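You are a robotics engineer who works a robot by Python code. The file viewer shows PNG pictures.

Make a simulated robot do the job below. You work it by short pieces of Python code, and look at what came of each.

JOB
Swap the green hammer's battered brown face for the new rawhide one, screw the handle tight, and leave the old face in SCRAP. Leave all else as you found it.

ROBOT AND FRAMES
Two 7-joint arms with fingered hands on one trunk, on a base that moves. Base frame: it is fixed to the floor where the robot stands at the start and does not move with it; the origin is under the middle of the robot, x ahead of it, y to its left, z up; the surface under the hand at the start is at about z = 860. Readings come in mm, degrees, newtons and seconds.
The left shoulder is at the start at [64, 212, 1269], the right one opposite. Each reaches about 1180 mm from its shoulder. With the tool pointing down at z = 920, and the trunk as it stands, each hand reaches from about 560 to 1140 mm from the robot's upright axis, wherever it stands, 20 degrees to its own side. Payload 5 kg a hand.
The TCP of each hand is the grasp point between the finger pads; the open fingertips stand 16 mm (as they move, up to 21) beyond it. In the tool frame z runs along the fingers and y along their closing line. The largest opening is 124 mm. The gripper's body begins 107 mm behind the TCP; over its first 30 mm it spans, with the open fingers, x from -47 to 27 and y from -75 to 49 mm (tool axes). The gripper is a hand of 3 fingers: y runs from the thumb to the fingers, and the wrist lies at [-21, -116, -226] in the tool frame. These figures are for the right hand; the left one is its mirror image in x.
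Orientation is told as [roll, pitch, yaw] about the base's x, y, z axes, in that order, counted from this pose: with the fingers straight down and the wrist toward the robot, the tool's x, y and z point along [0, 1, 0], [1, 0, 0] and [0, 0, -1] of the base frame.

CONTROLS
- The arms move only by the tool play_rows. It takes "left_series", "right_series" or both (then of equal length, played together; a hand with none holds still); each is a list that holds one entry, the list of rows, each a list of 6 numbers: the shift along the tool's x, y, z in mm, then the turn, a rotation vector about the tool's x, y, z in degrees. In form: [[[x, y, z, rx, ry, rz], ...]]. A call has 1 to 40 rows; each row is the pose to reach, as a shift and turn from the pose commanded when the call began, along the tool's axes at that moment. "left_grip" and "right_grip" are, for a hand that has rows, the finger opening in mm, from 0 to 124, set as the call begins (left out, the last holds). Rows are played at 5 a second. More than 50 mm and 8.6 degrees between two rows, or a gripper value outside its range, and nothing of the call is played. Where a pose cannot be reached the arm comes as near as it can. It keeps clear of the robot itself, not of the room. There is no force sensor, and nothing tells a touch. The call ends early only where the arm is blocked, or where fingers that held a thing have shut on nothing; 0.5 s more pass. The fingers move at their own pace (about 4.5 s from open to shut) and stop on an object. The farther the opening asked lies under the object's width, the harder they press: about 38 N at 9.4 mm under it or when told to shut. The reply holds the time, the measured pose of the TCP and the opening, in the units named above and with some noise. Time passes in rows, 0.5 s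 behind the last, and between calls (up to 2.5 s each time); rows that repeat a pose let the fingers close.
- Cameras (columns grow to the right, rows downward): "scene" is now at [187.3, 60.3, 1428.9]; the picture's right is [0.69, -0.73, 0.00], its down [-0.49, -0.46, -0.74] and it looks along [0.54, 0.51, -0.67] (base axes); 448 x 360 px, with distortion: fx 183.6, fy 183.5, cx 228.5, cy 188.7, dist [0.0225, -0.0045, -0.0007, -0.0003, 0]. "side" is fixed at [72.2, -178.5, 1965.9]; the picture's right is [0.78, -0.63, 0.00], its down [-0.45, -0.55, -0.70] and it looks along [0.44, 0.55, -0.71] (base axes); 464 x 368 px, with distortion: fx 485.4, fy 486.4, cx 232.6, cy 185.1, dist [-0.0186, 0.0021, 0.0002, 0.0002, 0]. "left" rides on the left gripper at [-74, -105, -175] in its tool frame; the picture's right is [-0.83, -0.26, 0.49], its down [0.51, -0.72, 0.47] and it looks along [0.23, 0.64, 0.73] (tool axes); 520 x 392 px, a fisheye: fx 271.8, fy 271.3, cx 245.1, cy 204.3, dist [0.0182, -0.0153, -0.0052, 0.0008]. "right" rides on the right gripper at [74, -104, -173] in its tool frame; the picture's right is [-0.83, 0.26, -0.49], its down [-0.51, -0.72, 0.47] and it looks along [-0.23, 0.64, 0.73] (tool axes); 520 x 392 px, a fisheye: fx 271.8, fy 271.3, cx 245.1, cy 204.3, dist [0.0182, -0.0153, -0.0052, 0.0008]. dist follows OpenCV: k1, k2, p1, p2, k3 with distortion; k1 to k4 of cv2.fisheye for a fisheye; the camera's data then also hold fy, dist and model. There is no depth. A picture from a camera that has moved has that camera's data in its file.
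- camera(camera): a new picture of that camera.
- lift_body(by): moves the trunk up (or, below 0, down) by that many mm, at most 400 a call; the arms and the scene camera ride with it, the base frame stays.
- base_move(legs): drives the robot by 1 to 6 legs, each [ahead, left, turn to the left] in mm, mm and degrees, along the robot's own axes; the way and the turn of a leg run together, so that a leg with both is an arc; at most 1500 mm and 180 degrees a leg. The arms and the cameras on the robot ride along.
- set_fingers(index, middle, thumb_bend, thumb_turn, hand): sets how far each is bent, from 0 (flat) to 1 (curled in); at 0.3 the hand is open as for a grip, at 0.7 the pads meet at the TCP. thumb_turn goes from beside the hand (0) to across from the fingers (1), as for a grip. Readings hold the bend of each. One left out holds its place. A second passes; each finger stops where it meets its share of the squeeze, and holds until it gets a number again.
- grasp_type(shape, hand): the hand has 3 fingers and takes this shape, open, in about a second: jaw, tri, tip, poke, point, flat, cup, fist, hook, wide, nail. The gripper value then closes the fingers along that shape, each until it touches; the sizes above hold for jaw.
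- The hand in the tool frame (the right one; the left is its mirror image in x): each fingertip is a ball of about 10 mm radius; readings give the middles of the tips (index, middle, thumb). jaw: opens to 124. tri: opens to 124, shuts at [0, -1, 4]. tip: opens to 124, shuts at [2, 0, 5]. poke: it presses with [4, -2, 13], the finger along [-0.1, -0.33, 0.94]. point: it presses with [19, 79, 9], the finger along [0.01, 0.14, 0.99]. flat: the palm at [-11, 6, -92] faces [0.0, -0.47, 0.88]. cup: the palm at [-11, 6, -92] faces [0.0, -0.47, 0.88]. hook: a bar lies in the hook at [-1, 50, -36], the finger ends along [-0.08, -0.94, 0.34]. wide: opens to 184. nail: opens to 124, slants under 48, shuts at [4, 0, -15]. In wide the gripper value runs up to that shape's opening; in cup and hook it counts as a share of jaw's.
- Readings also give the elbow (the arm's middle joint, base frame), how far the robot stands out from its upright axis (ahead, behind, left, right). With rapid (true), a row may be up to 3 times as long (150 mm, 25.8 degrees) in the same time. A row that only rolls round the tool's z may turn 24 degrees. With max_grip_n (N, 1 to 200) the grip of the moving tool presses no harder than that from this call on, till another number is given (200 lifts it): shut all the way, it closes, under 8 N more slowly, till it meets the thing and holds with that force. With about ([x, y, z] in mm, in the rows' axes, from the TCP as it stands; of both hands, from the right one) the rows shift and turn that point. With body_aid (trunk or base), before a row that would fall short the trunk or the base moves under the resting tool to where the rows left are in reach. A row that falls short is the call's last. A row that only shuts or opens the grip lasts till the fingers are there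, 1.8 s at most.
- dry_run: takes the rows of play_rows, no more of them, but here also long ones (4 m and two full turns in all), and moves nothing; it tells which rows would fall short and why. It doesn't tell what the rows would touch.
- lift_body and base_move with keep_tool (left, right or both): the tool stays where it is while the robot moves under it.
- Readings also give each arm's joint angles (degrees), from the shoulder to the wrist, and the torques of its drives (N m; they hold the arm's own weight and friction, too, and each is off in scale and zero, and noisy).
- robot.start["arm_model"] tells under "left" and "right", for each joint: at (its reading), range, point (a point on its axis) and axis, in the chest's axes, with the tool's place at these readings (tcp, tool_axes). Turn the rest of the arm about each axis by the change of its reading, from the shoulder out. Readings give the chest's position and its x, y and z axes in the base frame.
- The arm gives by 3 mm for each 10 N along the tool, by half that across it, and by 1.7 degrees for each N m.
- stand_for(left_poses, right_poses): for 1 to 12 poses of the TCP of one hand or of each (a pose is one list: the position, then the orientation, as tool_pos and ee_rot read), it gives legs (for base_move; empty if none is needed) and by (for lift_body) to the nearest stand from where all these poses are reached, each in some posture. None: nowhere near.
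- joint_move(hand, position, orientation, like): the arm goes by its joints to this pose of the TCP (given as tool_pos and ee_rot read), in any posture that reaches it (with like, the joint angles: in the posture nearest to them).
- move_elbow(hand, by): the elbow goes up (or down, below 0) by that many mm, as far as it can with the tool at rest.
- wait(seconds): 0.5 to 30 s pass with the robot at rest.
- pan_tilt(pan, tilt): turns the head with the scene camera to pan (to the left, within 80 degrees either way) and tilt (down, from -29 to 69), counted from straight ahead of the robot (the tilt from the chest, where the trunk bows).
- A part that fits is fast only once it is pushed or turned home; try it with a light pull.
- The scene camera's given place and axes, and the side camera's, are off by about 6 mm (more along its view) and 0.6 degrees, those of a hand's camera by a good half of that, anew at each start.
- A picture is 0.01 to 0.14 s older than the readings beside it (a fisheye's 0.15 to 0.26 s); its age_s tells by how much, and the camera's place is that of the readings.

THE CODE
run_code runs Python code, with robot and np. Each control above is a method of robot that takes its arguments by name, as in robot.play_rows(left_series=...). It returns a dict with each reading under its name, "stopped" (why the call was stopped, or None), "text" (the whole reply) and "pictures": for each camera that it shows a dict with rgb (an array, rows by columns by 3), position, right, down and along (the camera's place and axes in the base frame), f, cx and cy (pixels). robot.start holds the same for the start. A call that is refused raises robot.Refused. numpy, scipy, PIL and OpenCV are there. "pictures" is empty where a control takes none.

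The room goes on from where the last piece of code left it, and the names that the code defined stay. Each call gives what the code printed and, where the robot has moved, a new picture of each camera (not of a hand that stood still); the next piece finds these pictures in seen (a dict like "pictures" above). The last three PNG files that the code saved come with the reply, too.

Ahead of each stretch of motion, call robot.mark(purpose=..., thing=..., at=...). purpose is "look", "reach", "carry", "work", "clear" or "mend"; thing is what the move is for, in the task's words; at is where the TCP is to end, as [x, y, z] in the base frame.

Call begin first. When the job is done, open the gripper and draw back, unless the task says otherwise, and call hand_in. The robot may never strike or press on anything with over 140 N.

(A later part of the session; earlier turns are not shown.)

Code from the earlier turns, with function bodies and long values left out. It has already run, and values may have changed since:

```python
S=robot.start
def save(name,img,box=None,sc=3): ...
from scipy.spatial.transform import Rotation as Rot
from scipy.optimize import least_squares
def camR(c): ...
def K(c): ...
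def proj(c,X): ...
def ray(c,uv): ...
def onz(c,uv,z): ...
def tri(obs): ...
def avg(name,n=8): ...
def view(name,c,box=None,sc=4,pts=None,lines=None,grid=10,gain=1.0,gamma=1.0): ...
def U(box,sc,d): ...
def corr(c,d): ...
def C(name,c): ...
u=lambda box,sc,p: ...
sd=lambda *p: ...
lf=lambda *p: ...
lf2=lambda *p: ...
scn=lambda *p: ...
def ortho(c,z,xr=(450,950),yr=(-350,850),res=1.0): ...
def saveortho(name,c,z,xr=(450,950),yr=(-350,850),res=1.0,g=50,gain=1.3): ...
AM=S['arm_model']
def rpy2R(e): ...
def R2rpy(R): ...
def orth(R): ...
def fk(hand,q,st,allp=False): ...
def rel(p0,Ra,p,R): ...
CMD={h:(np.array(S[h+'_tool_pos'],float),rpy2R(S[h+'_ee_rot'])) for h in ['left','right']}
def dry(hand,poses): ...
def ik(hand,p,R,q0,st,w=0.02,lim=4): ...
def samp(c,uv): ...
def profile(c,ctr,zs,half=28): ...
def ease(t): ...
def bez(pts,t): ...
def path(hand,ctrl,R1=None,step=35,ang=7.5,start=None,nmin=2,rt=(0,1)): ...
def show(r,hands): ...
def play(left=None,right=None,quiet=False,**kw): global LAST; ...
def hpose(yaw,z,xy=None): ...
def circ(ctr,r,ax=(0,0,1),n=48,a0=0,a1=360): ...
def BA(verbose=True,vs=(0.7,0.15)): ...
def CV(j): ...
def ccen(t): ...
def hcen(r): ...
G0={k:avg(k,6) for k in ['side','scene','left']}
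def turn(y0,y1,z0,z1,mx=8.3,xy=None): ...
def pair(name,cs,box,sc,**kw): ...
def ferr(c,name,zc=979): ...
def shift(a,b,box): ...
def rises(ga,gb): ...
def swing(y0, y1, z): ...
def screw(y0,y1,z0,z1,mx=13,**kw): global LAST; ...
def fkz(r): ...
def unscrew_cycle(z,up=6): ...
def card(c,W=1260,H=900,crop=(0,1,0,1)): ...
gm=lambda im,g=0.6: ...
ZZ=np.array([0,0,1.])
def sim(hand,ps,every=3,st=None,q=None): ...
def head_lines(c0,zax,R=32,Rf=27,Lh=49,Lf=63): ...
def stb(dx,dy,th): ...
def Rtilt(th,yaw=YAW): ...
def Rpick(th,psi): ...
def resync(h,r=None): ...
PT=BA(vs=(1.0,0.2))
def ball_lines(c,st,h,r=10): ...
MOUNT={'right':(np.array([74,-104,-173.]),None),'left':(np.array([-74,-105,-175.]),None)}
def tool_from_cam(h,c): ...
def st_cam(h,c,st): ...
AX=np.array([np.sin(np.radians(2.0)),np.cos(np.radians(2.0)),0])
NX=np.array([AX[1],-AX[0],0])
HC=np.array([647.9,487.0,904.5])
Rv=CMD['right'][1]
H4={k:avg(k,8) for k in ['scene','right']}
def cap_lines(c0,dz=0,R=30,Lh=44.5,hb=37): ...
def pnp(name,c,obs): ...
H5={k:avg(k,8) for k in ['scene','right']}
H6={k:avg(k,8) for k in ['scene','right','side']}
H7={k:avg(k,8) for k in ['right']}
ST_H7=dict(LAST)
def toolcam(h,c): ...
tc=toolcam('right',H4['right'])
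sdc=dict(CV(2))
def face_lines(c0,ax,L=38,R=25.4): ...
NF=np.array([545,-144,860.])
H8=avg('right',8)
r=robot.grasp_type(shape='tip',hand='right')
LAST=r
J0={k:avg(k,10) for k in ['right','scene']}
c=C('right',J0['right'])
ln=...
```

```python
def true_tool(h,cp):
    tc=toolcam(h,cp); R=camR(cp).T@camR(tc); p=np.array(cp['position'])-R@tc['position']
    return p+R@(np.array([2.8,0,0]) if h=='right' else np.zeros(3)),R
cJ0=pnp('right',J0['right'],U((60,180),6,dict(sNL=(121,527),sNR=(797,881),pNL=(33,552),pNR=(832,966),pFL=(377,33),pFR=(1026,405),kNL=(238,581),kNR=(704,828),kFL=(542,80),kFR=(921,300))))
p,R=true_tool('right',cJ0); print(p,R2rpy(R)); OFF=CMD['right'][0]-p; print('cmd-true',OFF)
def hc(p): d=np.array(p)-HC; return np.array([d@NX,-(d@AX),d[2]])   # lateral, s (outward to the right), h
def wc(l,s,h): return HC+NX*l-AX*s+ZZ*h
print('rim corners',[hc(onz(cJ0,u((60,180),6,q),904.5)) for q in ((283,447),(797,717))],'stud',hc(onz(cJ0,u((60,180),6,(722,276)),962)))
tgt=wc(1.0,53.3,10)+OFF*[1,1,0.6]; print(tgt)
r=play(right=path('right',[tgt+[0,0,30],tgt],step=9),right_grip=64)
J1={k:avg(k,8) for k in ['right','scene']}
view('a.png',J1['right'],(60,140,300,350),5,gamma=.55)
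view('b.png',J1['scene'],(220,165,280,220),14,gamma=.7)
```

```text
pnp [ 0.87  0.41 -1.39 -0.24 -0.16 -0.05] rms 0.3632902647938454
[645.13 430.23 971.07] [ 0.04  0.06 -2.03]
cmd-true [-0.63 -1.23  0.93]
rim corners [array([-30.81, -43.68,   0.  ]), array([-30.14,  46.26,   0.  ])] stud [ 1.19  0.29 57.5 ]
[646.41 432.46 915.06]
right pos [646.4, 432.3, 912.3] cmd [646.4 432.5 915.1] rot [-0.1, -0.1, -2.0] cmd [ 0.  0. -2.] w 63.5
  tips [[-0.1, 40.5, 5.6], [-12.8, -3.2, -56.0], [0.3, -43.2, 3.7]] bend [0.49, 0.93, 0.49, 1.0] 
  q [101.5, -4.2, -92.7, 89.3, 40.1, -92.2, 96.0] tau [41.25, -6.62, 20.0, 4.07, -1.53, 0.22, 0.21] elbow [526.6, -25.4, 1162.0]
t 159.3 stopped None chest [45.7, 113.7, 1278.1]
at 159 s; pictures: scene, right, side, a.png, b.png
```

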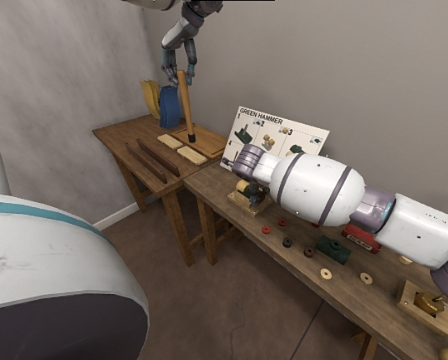

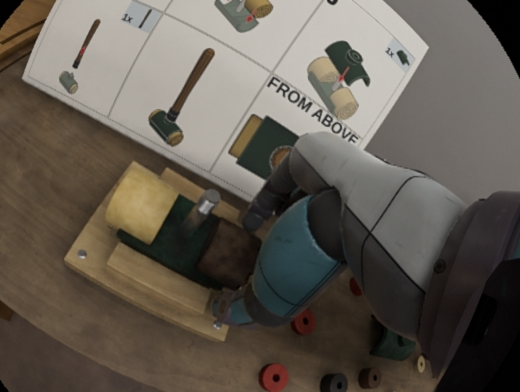

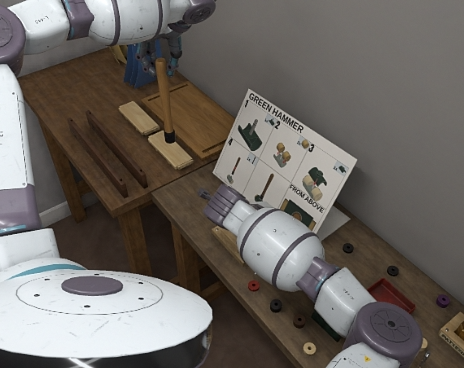

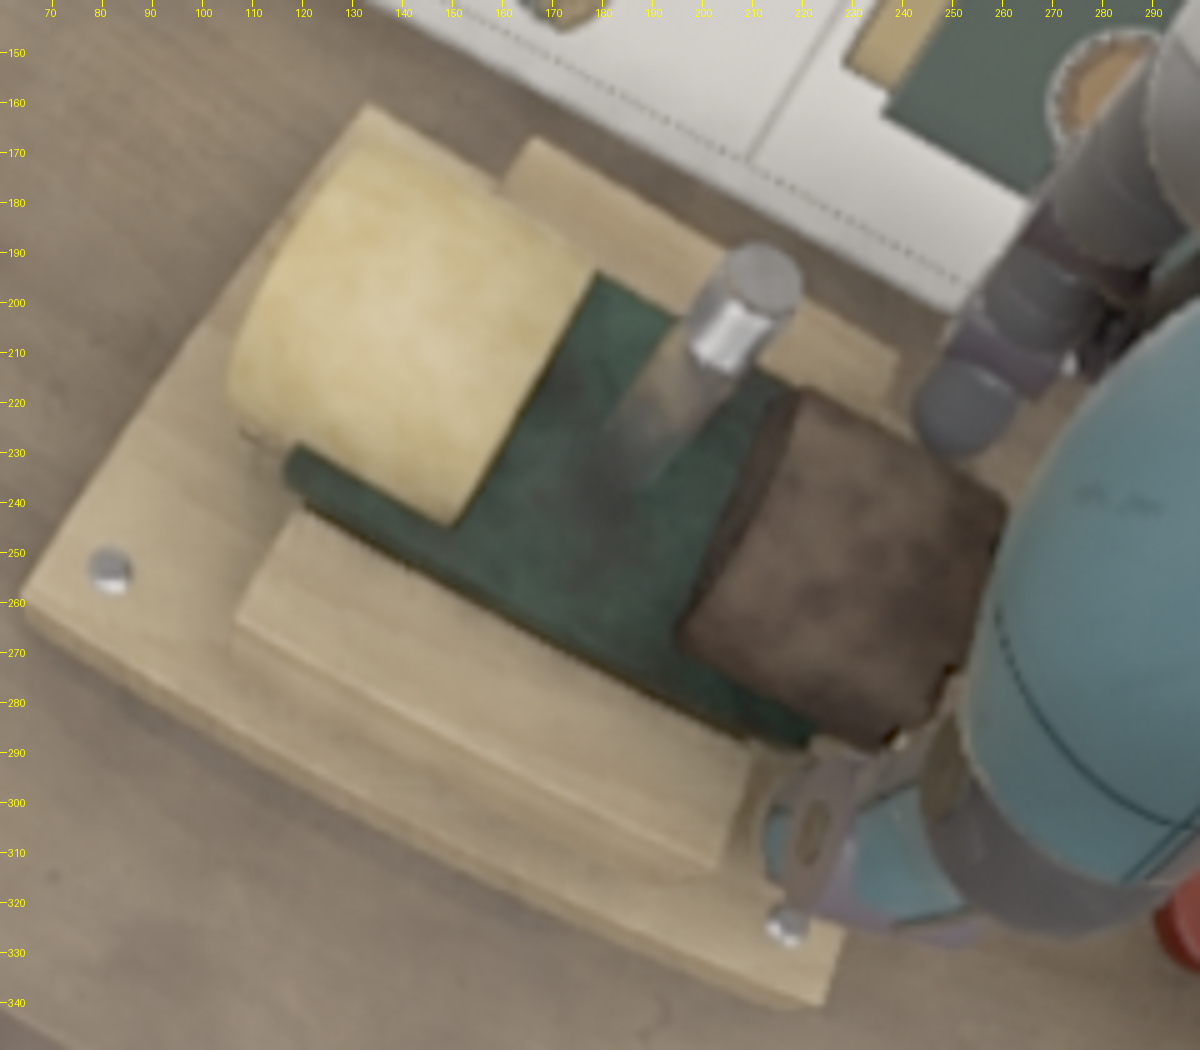

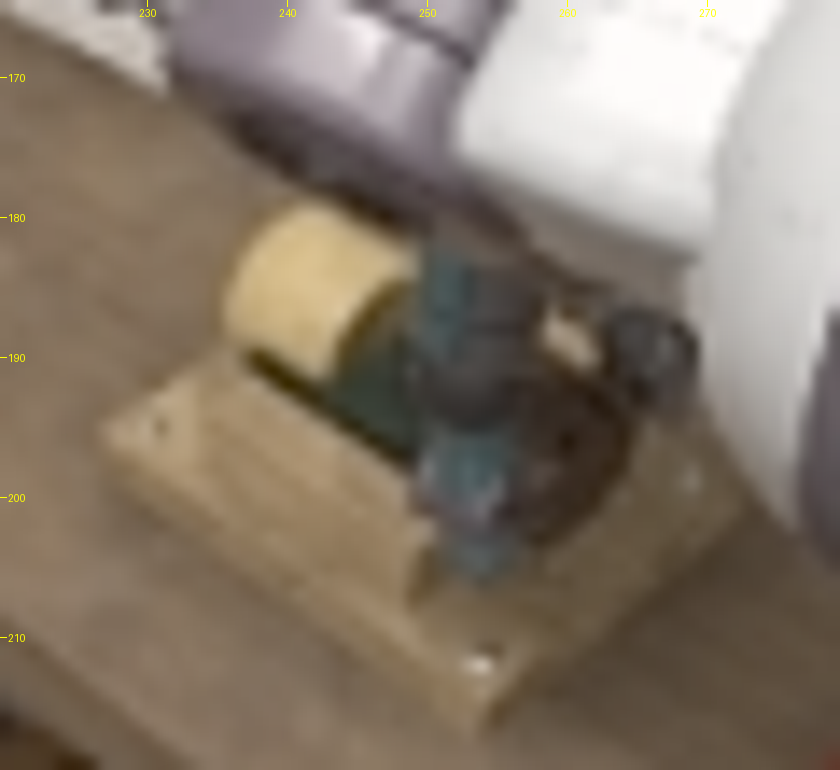

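```python
cJ1=pnp('right',J1['right'],U((60,140),5,dict(sNL=(110,570),sNR=(788,925),pNL=(19,598),pNR=(824,1007),pFL=(367,101),kNL=(233,620),kNR=(718,871),kFL=(534,135),kFR=(901,353))))
p,R=true_tool('right',cJ1); print(p,R2rpy(R),'cmd-true',CMD['right'][0]-p)
print([hc(p+R@np.array(t)) for t in LAST['right_fingertips']])
tips=[p+R@np.array(t) for t in LAST['right_fingertips']]
ln=face_lines(HC-AX*38.5,AX)+[circ(X,10,X-cJ1['position']) for X in tips]+[np.array([HC+AX*a*45+NX*b*30-AX*.8 for a,b in ((1,1),(1,-1),(-1,-1),(-1,1),(1,1))])]
view('a.png',cJ1,(170,195,290,340),8,gamma=.5,lines=ln)
```

```text
pnp [ 0.81 -1.58 -1.57 -0.36  0.09 -0.07] rms 0.3939902523959629
[646.26 435.14 917.45] [-0.14  0.05 -2.19] cmd-true [ 0.15 -2.68 -2.4 ]
[array([40.66, 52.13,  7.32]), array([-3.02, 64.54, 68.99]), array([-43.03,  51.45,   9.29])]
at 159 s; pictures: a.png
```

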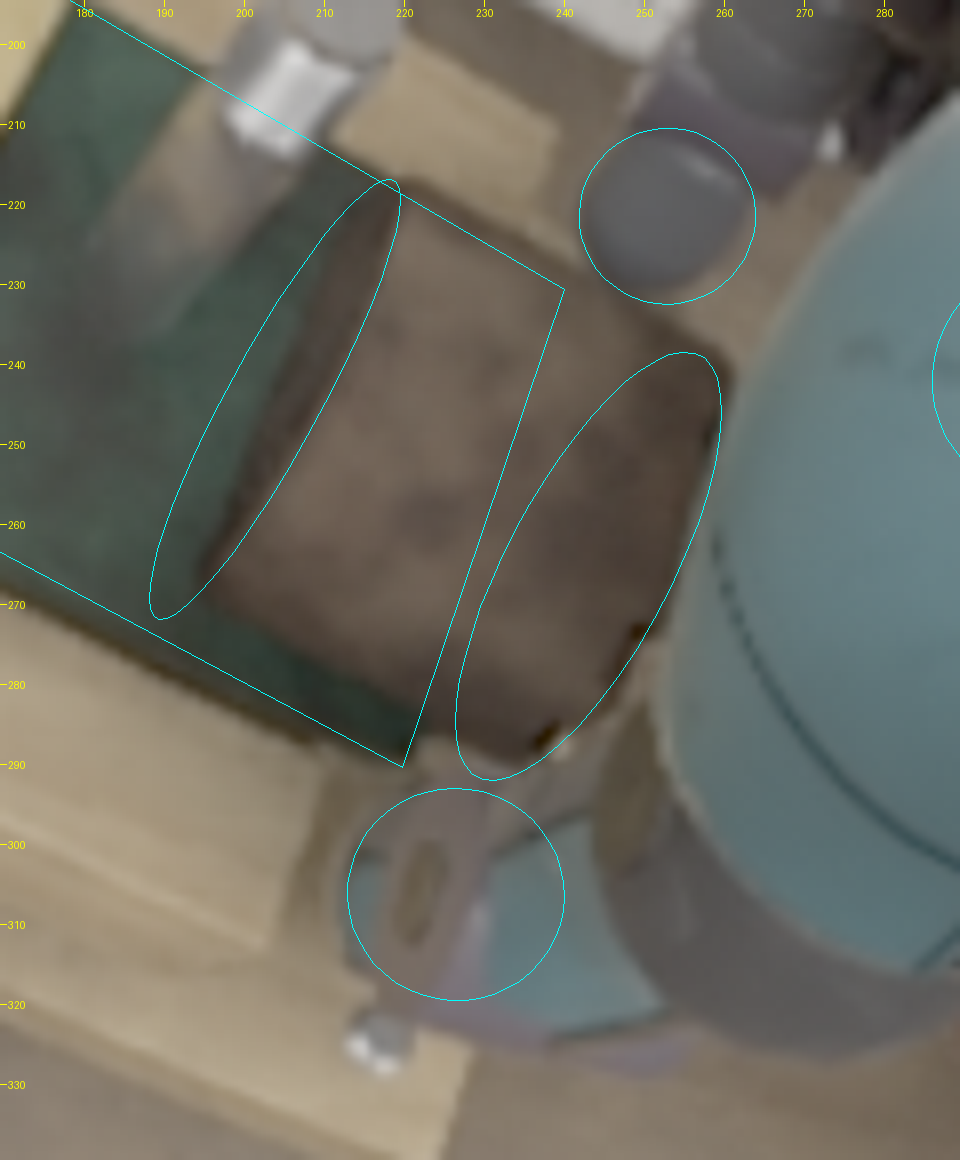

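```python
r=play(right=[CMD['right']],right_grip=0,max_grip_n=22)
J2=avg('right',6)
if r['right_width']>40 and r['right_width']<53:
    robot.mark(purpose='carry',thing='battered brown face',at=[785,78,895])
    p0=CMD['right'][0]
    r=play(right=[(p0+[0,-0.1*z,z],Rv) for z in (2,5,9,14)])
J3=avg('right',6)
pair('a.png',[J2,J3],(150,170,290,340),5,gamma=.55)
```

```text
right pos [647.7, 432.4, 913.9] cmd [646.4 432.5 915.1] rot [0.0, 0.0, -2.2] cmd [ 0.  0. -2.] w 43.3
  tips [[1.8, 28.8, 4.8], [-13.2, -5.2, -64.1], [-1.0, -35.2, 4.0]] bend [0.57, 0.97, 0.56, 1.0] 
  q [101.4, -4.2, -92.7, 89.3, 40.1, -92.3, 96.1] tau [40.62, -10.47, 20.76, 4.63, -1.16, 0.99, 0.31] elbow [526.6, -25.4, 1162.0]
t 161.0 stopped None chest [45.6, 113.7, 1278.3]
right pos [647.6, 432.5, 926.7] cmd [646.4 431.1 929.1] rot [0.0, -0.1, -2.1] cmd [ 0.  0. -2.] w 43.2
  tips [[1.8, 28.8, 4.8], [-12.6, -4.4, -71.0], [-1.0, -35.2, 4.0]] bend [0.57, 1.0, 0.57, 1.0] 
  q [102.6, -4.1, -92.3, 89.8, 41.2, -92.7, 95.9] tau [41.08, -6.65, 20.21, 3.18, -1.39, -0.08, 0.08] elbow [531.3, -30.0, 1167.5]
t 162.3 stopped None chest [45.6, 114.1, 1278.3]
at 162 s; pictures: scene, right, side, a.png
```

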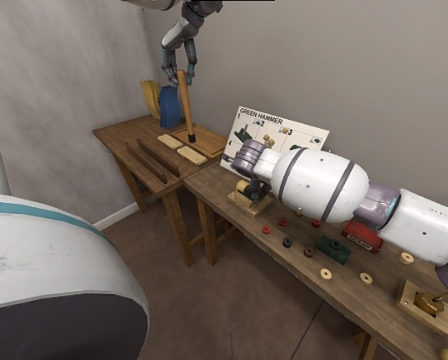

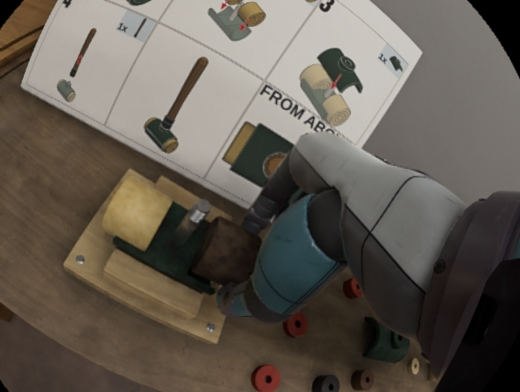

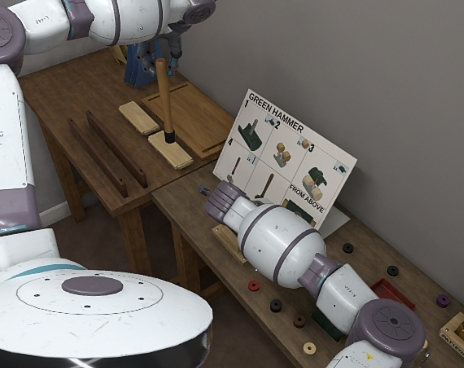

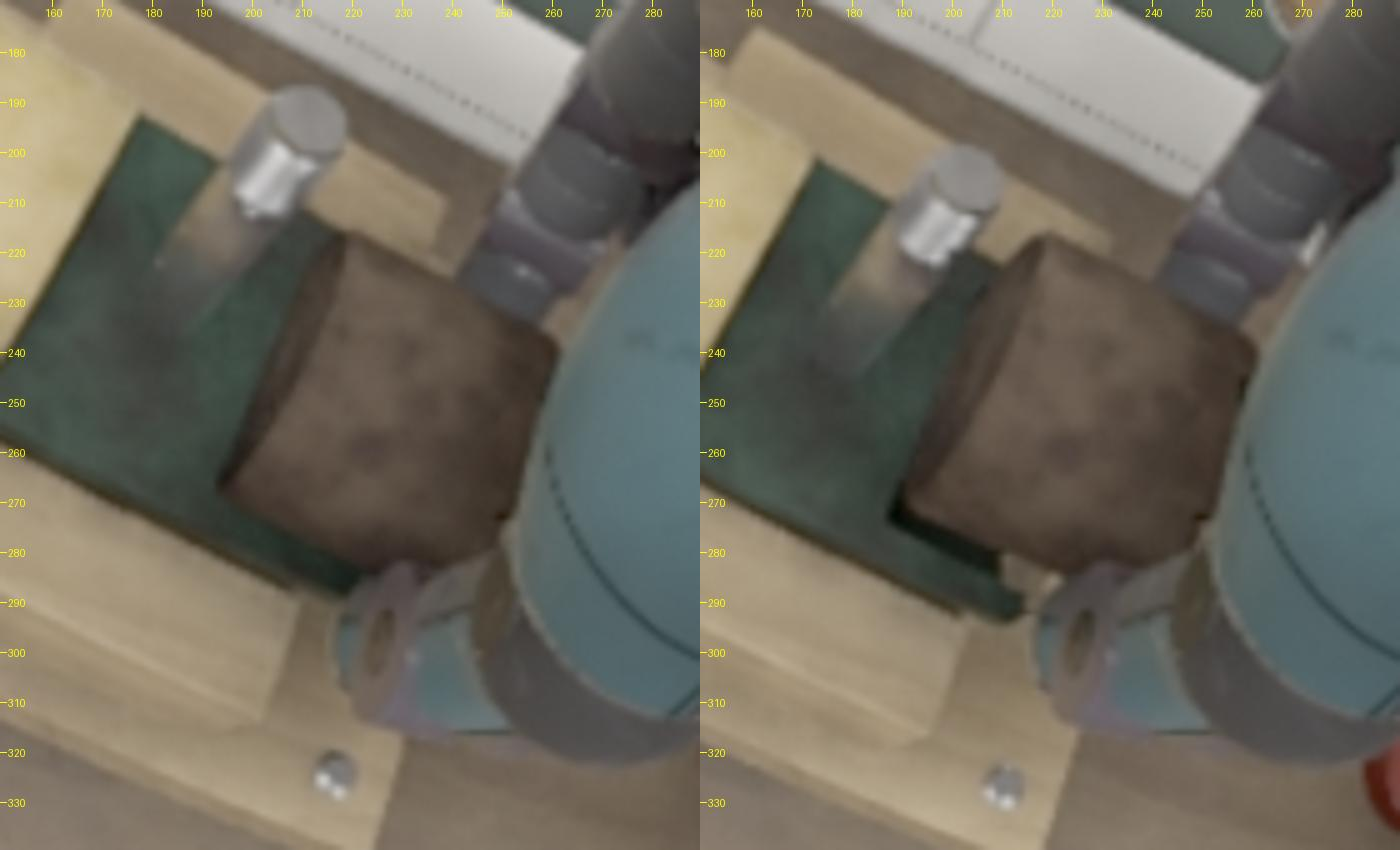

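```python
T=[onz(CV(3),u((0,110),3.3,p),885) for p in ((426,262),(636,400),(520,620),(272,462))]; print(np.array(T),np.mean(T,0))
print(tri([(CV(3),u((0,110),3.3,(426,262))),(CV(2),u((235,230),6,(890,288))),(CV(0),u((200,95),6,(748,624)))]))
c=C('right',H7['right'])
for z in (980,1000,1020,1040): print(z,onz(c,(481,142),z))
print('rod base',tri([(CV(0),u((200,95),6,(1074,1033))),(CV(6),u((215,170),5,(1098,650)))]))
view('a.png',G0['left'],(150,100,270,200),8,gamma=.6,lines=None)
view('b.png',c,(330,120,520,392),4,gamma=.6,lines=[np.array([[640,-85,900],[640,-85,1020]])])
```

```text
[[838.76 138.79 885.  ]
 [832.44  35.12 885.  ]
 [727.77  40.78 885.  ]
 [733.71 145.62 885.  ]] [783.17  90.08 885.  ]
(array([838.47, 139.71, 883.14]), [array([-0.9,  0.5]), array([0.7, 0.2]), array([-0.2, -0.2])])
980 [-2862.17  3567.66   980.  ]
1000 [-2141.76  2863.1   1000.  ]
1020 [-1421.36  2158.53  1020.  ]
1040 [-700.95 1453.96 1040.  ]
rod base (array([635.82, -77.33, 918.07]), [array([-0.1,  0.1]), array([ 0.1, -0.1])])
at 162 s; pictures: a.png, b.png
```

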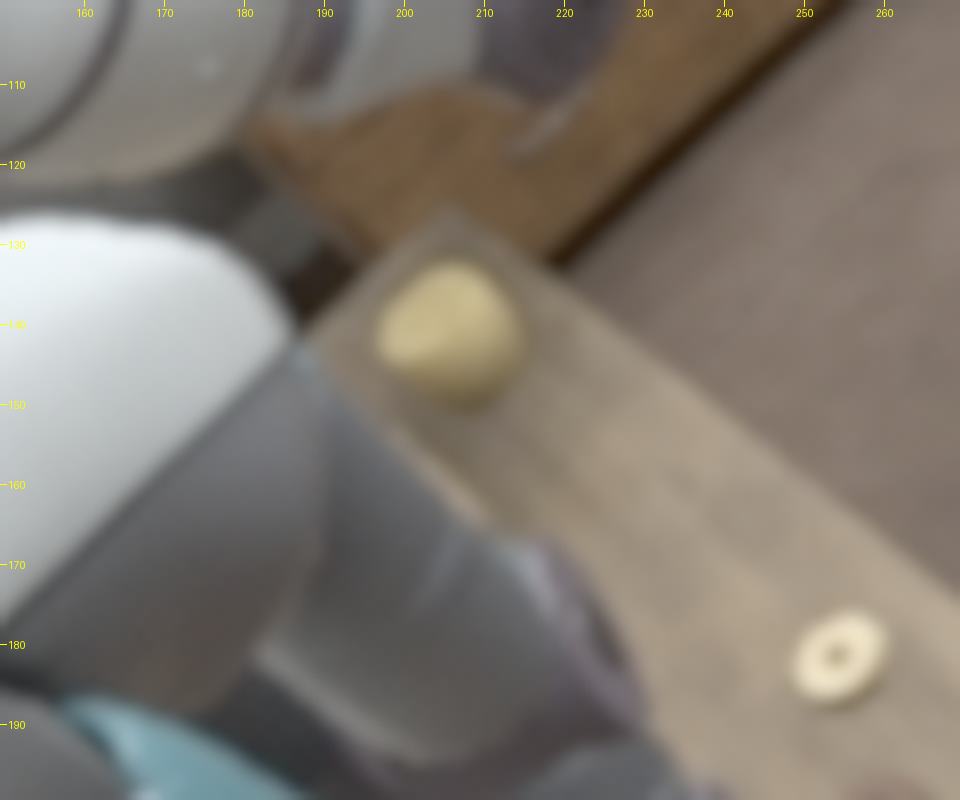

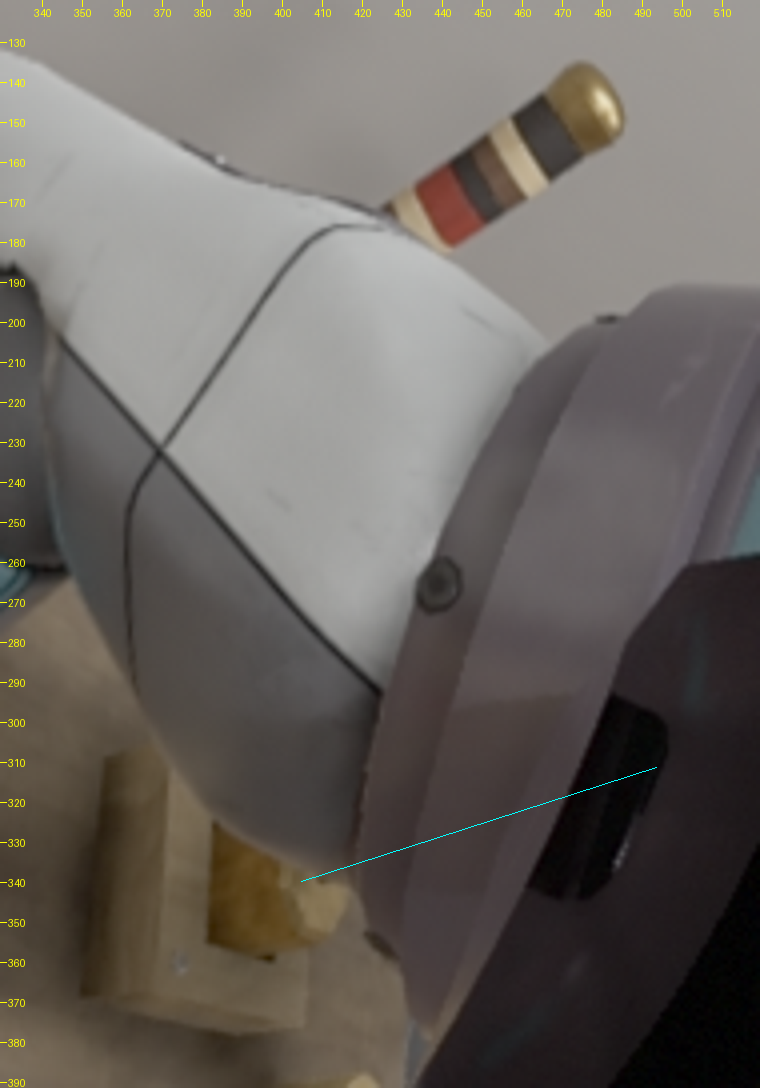

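```python
def spheres(hand,q,st):
    p,R,pts=fk(hand,q,st,True); e,a,w=pts[3],pts[4],pts[5]; d=(a-w)/np.linalg.norm(a-w)
    sp=[(w+d*t,rad) for t,rad in ((0,62),(50,55),(100,60),(140,76),(180,82),(220,78),(260,58),(300,50))]
    sp+=[(a+(e-a)*.5,62),(e,85)]+[(e+(pts[1]-e)*t,65) for t in (.2,.4,.6)]
    sp+=[(p+R@np.array(v)*np.array([1,1,1]),rad) for v,rad in (((-21,-80,-178),45),((-15,-40,-130),50),((-10,0,-100),45),((74,-104,-173),25))]
    return sp
sdc=dict(CV(2)); sdc['rgb']=seen['side']['rgb']
view('a.png',sdc,(170,130,464,368),4,lines=[circ(X,rad,X-sdc['position']) for X,rad in spheres('right',LAST['right_joint angles'],LAST)])
RODS=[(np.array([636,-77]),1080,6),(np.array([868,-82]),1085,18)]
def clear(q,st=None):
    st=st or LAST; out=[]
    for xy,zt,rr in RODS:
        out.append(min(np.linalg.norm(np.r_[X[:2]-xy,max(0,X[2]-zt)])-rad-rr for X,rad in spheres('right',q,st)))
    return np.round(out)
q0=np.array(LAST['right_joint angles'])
print('at cap',clear(ST_H7['right_joint angles']),'start',clear(S['right_joint angles'],S),[clear(S['right_joint angles'],stb(0,y,0))[0] for y in (20,40,60,90)])
def ik3(hand,p,R,q0,st,q3):
    rg=np.array(AM[hand]['range']); lo=rg[:,0]+2; hi=rg[:,1]-2
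    def f(q):
        a,b=fk(hand,q,st); return np.r_[a-p,np.degrees(Rot.from_matrix(b.T@R).as_rotvec())*5,(q[2]-q3)*.3]
    s=least_squares(f,np.clip(q0,lo+.1,hi-.1),bounds=(lo,hi)); return s.x,np.linalg.norm(s.fun[:6])
for e in [(0,0,0),(0,-25,0),(0,-35,0),(0,-25,-25),(0,-30,-40),(0,0,-60),(0,0,-90),(-25,-25,0),(-35,-20,0)]:
    for q3 in (-93,-70):
        q,er=ik3('right',np.array([783,85,898.]),rpy2R(e),q0,LAST,q3); pts=fk('right',q,LAST,True)[2]
        print(e,q.round(0),round(er,1),pts[3].round(0),pts[5].round(0),clear(q))
```

```text
at cap [ 38. 246.] start [ 5. 83.] [np.float64(-1.0), np.float64(-2.0), np.float64(2.0), np.float64(14.0)]
(0, 0, 0) [103.  33. -93. 101.  43. -71.  77.] 0.0 [ 475. -330. 1186.] [ 667.   64. 1124.] [-17. 116.]
(0, 0, 0) [ 86.  31. -70. 101.  33. -81.  64.] 0.0 [ 444. -316. 1075.] [ 667.   64. 1124.] [-41. 116.]
(0, -25, 0) [ 94.  36. -93. 110.   6. -74.  91.] 0.0 [ 446. -351. 1128.] [ 583.   64. 1053.] [  5. 139.]
(0, -25, 0) [ 75.  34. -70. 110.   0. -75.  73.] 0.0 [ 395. -336. 1018.] [ 583.   64. 1053.] [ 22. 139.]
(0, -35, 0) [ 90.  36. -93. 111.  -9. -75.  95.] 0.0 [ 432. -353. 1099.] [ 559.   64. 1016.] [ 26. 149.]
(0, -35, 0) [ 71.  34. -70. 111. -14. -72.  78.] 0.0 [ 373. -338.  993.] [ 559.   64. 1016.] [ 46. 149.]
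(0, -25, -25) [  95.   26.  -93.  104.   10. -100.  103.] 0.0 [ 483. -274. 1117.] [ 592.  150. 1053.] [ -1. 154.]
(0, -25, -25) [  76.   23.  -70.  104.   -7. -100.   84.] 0.0 [ 425. -256.  997.] [ 592.  150. 1053.] [ 28. 154.]
(0, -30, -40) [  98.   18.  -99.   97.   14. -113.  115.] 0.6 [ 509. -215. 1135.] [ 606.  205. 1036.] [  8. 168.]
(0, -30, -40) [  96.   19.  -96.   97.   11. -113.  112.] 3.2 [ 502. -219. 1118.] [ 607.  203. 1036.] [  8. 166.]
(0, 0, -60) [ 104.   19.  -93.   88.   51. -106.  127.] 0.0 [ 519. -222. 1182.] [ 707.  175. 1124.] [  1. 124.]
(0, 0, -60) [  95.   19.  -80.   88.   40. -113.  120.] 0.4 [ 503. -219. 1118.] [ 707.  174. 1124.] [-22. 124.]
(0, 0, -90) [ 107.   13.  -97.   75.   68. -113.  151.] 0.1 [ 533. -171. 1203.] [ 762.  201. 1124.] [ 36. 129.]
(0, 0, -90) [ 107.   13.  -96.   75.   67. -113.  151.] 0.7 [ 533. -171. 1202.] [ 762.  200. 1124.] [ 36. 129.]
(-25, -25, 0) [ 94.  25. -93. 103.   4. -98.  76.] 0.0 [ 483. -265. 1107.] [ 588.  161. 1043.] [  3. 173.]
(-25, -25, 0) [ 75.  22. -70. 103. -12. -97.  57.] 0.0 [ 421. -246.  987.] [ 588.  161. 1042.] [ 37. 173.]
(-35, -20, 0) [  94.   20.  -93.   98.    7. -105.   69.] 0.0 [ 497. -227. 1109.] [ 607.  197. 1044.] [  6. 182.]
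(-35, -20, 0) [  76.   17.  -70.   98.  -13. -104.   49.] 0.0 [ 435. -208.  987.] [ 607.  197. 1044.] [ 38. 182.]
at 162 s; pictures: a.png
```

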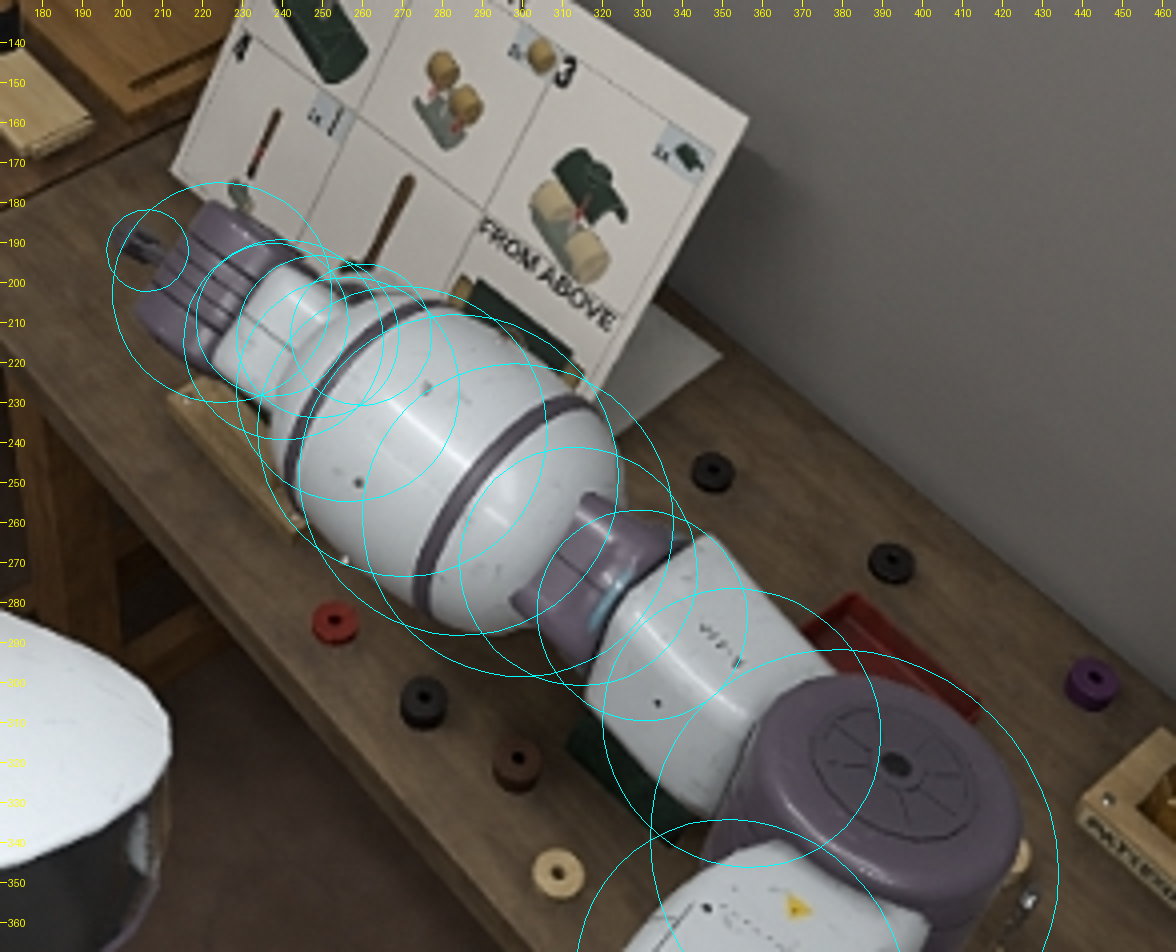

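```python
g=avg('side',8); sdc=dict(CV(2)); sdc['rgb']=g['rgb']
for z in (1000,1020,1040,1060,1080): print(z,onz(sdc,(427.3,355),z))
view('a.png',sdc,(400,320,464,368),14,gamma=.7,lines=[np.array([[636,-77,918],[636,-77,1040]])])
print(C('right',H7['right'])['position'],ray(C('right',H7['right']),(481,140)))
```

```text
1000 [ 675.66  -73.79 1000.  ]
1020 [ 663.22  -75.93 1020.  ]
1040 [ 650.77  -78.07 1040.  ]
1060 [ 638.33  -80.22 1060.  ]
1080 [ 625.89  -82.36 1080.  ]
[ 548.71  231.78 1074.69] [ 0.72 -0.7   0.02]
at 162 s; pictures: a.png
```

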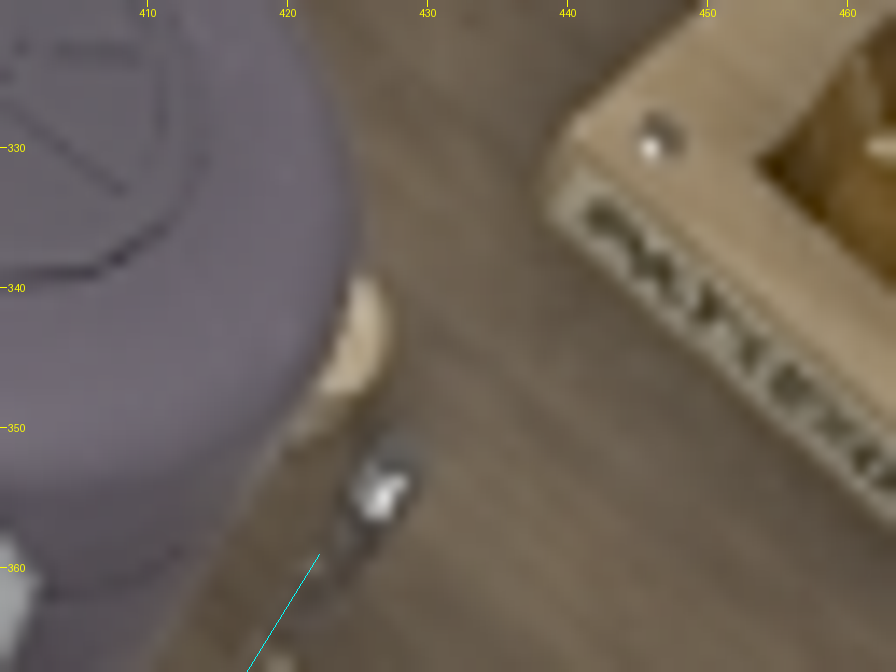

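```python
def spheres(hand,q,st):
    p,R,pts=fk(hand,q,st,True); e,a,w=pts[3],pts[4],pts[5]; d=(a-w)/np.linalg.norm(a-w)
    sp=[(w+d*t,rad) for t,rad in ((0,55),(50,50),(100,60),(125,76),(145,81),(170,78),(200,62),(260,48),(300,50))]
    sp+=[(a+(e-a)*.5,62),(e,85)]+[(e+(pts[1]-e)*t,65) for t in (.2,.4,.6)]
    sp+=[(p+R@np.array(v),rad) for v,rad in (((-21,-80,-178),45),((-15,-40,-130),50),((-10,0,-100),45),((74,-104,-173),25))]
    return sp
RODS[0]=(np.array([636,-79]),1072,5)
res=[]
for ro in (-20,0,20):
  for pi in (-28,-20,0,20):
    for ya in (0,-15,-45,-75,-95):
        R=rpy2R([ro,pi,ya]); p=np.array([780,100,890.])-R@np.array([14,-3,10])
        q,er=ik3('right',p,R,q0,LAST,-93)
        if er<1: res.append((clear(q)[0],(ro,pi,ya),q.round(0)))
for x in sorted(res,key=lambda t:-t[0])[:22]: print(x)
for q3 in (-93,-75,-60,-45):
    R=rpy2R([0,-27,-5]); p=np.array([778,100,890.])-R@np.array([14,-3,10]); q,er=ik3('right',p,R,q0,LAST,q3); print(q.round(0),clear(q),fk('right',q,LAST,True)[2][3])
```

```text
(np.float64(141.0), (0, -20, -95), array([ 118.,   -4., -126.,   63.,   89., -113.,  157.]))
(np.float64(136.0), (0, -28, -75), array([ 119.,   -2., -126.,   75.,   73., -113.,  150.]))
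(np.float64(116.0), (-20, -28, -45), array([ 117.,    1., -123.,   81.,   57., -113.,  123.]))
(np.float64(109.0), (0, -20, -75), array([ 116.,    4., -117.,   78.,   68., -113.,  148.]))
(np.float64(100.0), (-20, 0, -95), array([ 114.,    4., -111.,   57.,   94., -113.,  139.]))
(np.float64(100.0), (20, -28, -75), array([ 116.,    4., -124.,   89.,   54., -113.,  165.]))
(np.float64(90.0), (-20, -20, -45), array([ 113.,    6., -114.,   82.,   54., -113.,  117.]))
(np.float64(87.0), (-20, 0, -75), array([ 112.,    7., -105.,   66.,   78., -113.,  125.]))
(np.float64(66.0), (20, -20, -75), array([ 112.,   10., -114.,   92.,   49., -113.,  162.]))
(np.float64(63.0), (0, 0, -95), array([ 109.,   12.,  -99.,   75.,   74., -113.,  158.]))
(np.float64(61.0), (-20, 20, -95), array([ 107.,   16.,  -93.,   67.,   89., -107.,  137.]))
(np.float64(60.0), (-20, 20, -75), array([ 107.,   16.,  -93.,   69.,   81., -107.,  118.]))
(np.float64(57.0), (-20, 20, -45), array([ 107.,   16.,  -93.,   73.,   70., -103.,   92.]))
(np.float64(53.0), (-20, 20, -15), array([107.,  18., -93.,  79.,  62., -95.,  67.]))
(np.float64(46.0), (-20, 20, 0), array([106.,  20., -93.,  82.,  60., -90.,  54.]))
(np.float64(44.0), (0, -28, -45), array([ 108.,   14., -110.,   96.,   31., -113.,  128.]))
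(np.float64(38.0), (0, 0, -75), array([ 104.,   16.,  -93.,   84.,   58., -113.,  141.]))
(np.float64(38.0), (20, -28, -45), array([  90.,   25.,  -93.,  106.,    1., -106.,  123.]))
(np.float64(37.0), (-20, 0, -45), array([ 104.,   14.,  -93.,   80.,   51., -112.,  101.]))
(np.float64(35.0), (0, 20, -95), array([107.,  22., -93.,  85.,  77., -99., 158.]))
(np.float64(33.0), (-20, -28, -15), array([  94.,   20.,  -93.,  100.,    5., -109.,   87.]))
(np.float64(32.0), (-20, 0, -15), array([103.,  20., -93.,  92.,  41., -99.,  80.]))
[ 93.  34. -93. 111.   3. -81.  94.] [ 12. 151.] [ 450.11 -338.36 1118.43]
[ 78.  33. -75. 111.  -3. -81.  80.] [ 27. 151.] [ 408.15 -329.76 1029.83]
[ 66.  29. -60. 111.  -8. -80.  68.] [ 44. 151.] [ 365.78 -300.38  957.21]
[ 55.  21. -45. 111. -14. -77.  54.] [ 67. 151.] [ 314.68 -242.77  887.75]
at 162 s; pictures: none, as the robot has not moved
```

```python
Rs=rpy2R([-17,18,-10]); FC=np.array([14,-3,10.])
pS=np.array([782,96,890.])-Rs@FC; print(pS)
p0=CMD['right'][0]
ps=path('right',[p0+[0,-5,85],(690,270,1030),pS+[0,10,110],pS+[0,0,45]],Rs,step=28,rt=(0.15,1))
q=q0
for p,R in ps[::2]+[(pS,Rs)]:
    q,er=ik3('right',p,R,q,LAST,-88); print((p+R@FC).round(0),clear(q),end=' | ')
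d=dry('right',ps+[(pS,Rs)])['text']; print(d)
assert d.startswith('every')
r=play(right=ps); print(clear(r['right_joint angles']))
K0={k:avg(k,8) for k in ['right','scene','side']}
c=C('right',K0['right']); Tl=np.array(T+T[:1])
view('a.png',c,(120,150,360,380),5,gamma=.6,lines=[Tl])
```

```text
[787.15  84.47 902.06]
[644. 445. 925.] [ 55. 252.] | [645. 440. 940.] [ 58. 250.] | [649. 427. 958.] [ 62. 247.] | [656. 404. 974.] [ 72. 247.] | [667. 370. 987.] [ 85. 250.] | [684. 326. 996.] [101. 258.] | [703. 277. 999.] [117. 257.] | [724. 226. 997.] [122. 234.] | [745. 181. 990.] [118. 206.] | [761. 144. 979.] [102. 172.] | [773. 118. 965.] [ 87. 145.] | [780. 103. 952.] [ 76. 130.] | [782.  97. 940.] [ 67. 124.] | [782.  96. 890.] [ 32. 117.] | every row is in reach
right fingertips at the last pose, as now bent (base frame): [[811.0, 80.0, 885.0], [806.0, 90.0, 969.0], [752.0, 89.0, 907.0]]
right pos [786.5, 84.3, 946.3] cmd [787.1  84.5 947.1] rot [-17.0, 17.8, -10.3] cmd [-17.  18. -10.] w 41.2
  tips [[1.7, 29.5, 4.6], [-13.3, -2.9, -71.0], [0.2, -35.0, 3.6]] bend [0.57, 1.0, 0.57, 1.0] 
  q [106.5, 21.5, -88.0, 84.2, 59.6, -95.6, 64.3] tau [48.86, -2.55, 18.42, 2.85, -0.85, -0.09, 0.15] elbow [513.8, -241.1, 1210.4]
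t 167.9 stopped None chest [46.0, 114.1, 1278.8]
[ 62. 123.]
at 168 s; pictures: scene, right, side, a.png
```

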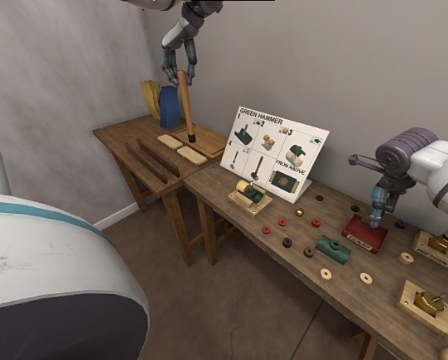

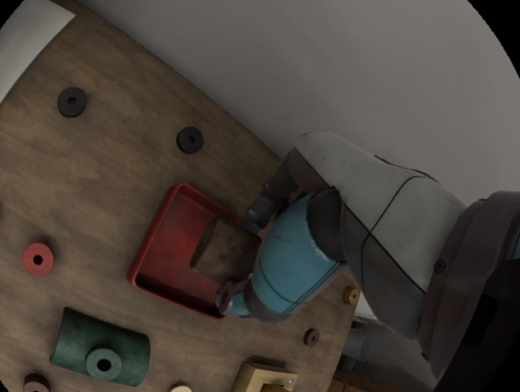

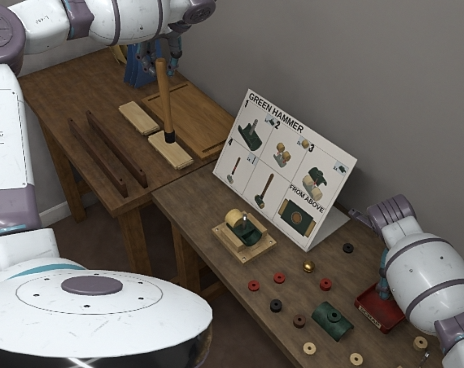

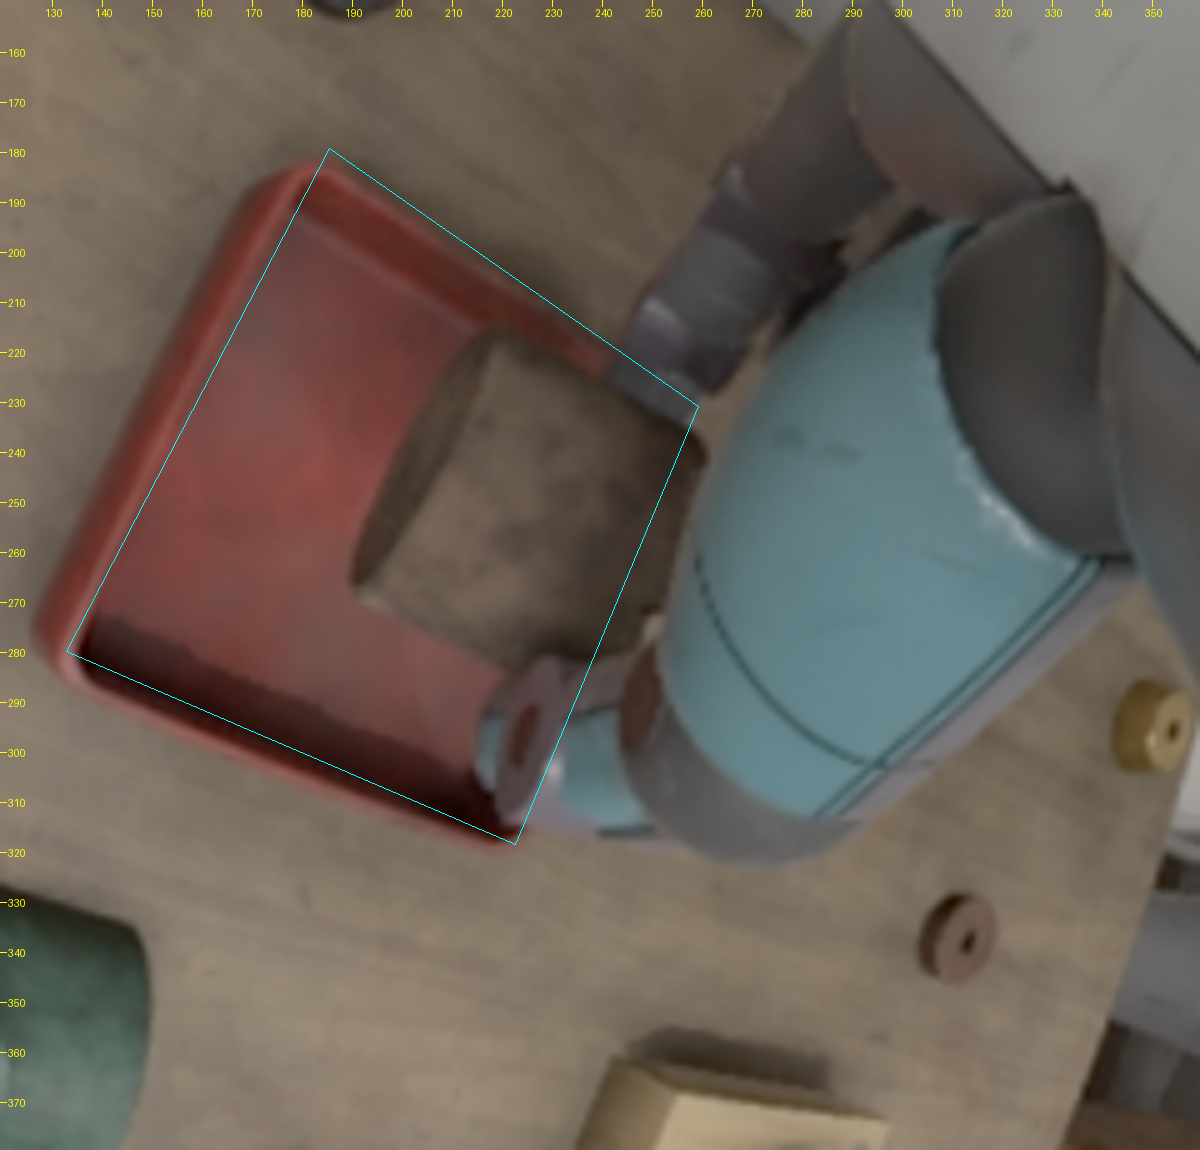

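```python
pS2=pS+[-6,0,1]
r=play(right=path('right',[pS2],step=14)); print(clear(r['right_joint angles']))
K1=avg('right',6)
robot.mark(purpose='clear',thing='battered brown face',at=[760,95,960])
r=play(right=[CMD['right']],right_grip=62)
K2=avg('right',6)
pair('a.png',[K1,K2],(130,150,310,350),4,gamma=.55)
```

```text
right pos [780.2, 85.3, 900.3] cmd [781.1  84.5 903.1] rot [-17.0, 17.8, -10.3] cmd [-17.  18. -10.] w 41.2
  tips [[1.7, 29.5, 4.6], [-13.3, -2.9, -71.0], [0.2, -35.0, 3.6]] bend [0.57, 1.0, 0.57, 1.0] 
  q [104.2, 21.5, -89.7, 84.3, 57.7, -93.1, 65.8] tau [47.95, -2.24, 19.56, 2.92, -0.68, 0.08, 0.1] elbow [513.2, -241.4, 1186.9]
t 169.1 stopped None chest [47.1, 114.1, 1278.0]
[ 33. 121.]
right pos [780.1, 85.5, 900.7] cmd [781.1  84.5 903.1] rot [-16.7, 17.7, -10.3] cmd [-17.  18. -10.] w 62.2
  tips [[-0.1, 39.9, 4.9], [-13.4, -4.3, -57.5], [0.4, -42.0, 3.0]] bend [0.49, 0.93, 0.5, 1.0] 
  q [104.2, 21.5, -89.7, 84.3, 57.6, -93.1, 65.9] tau [47.02, -1.08, 18.27, 1.86, -0.97, 0.04, 0.23] elbow [513.2, -241.4, 1186.9]
t 170.7 stopped None chest [46.6, 114.0, 1278.0]
at 172 s; pictures: scene, right, side, a.png
```

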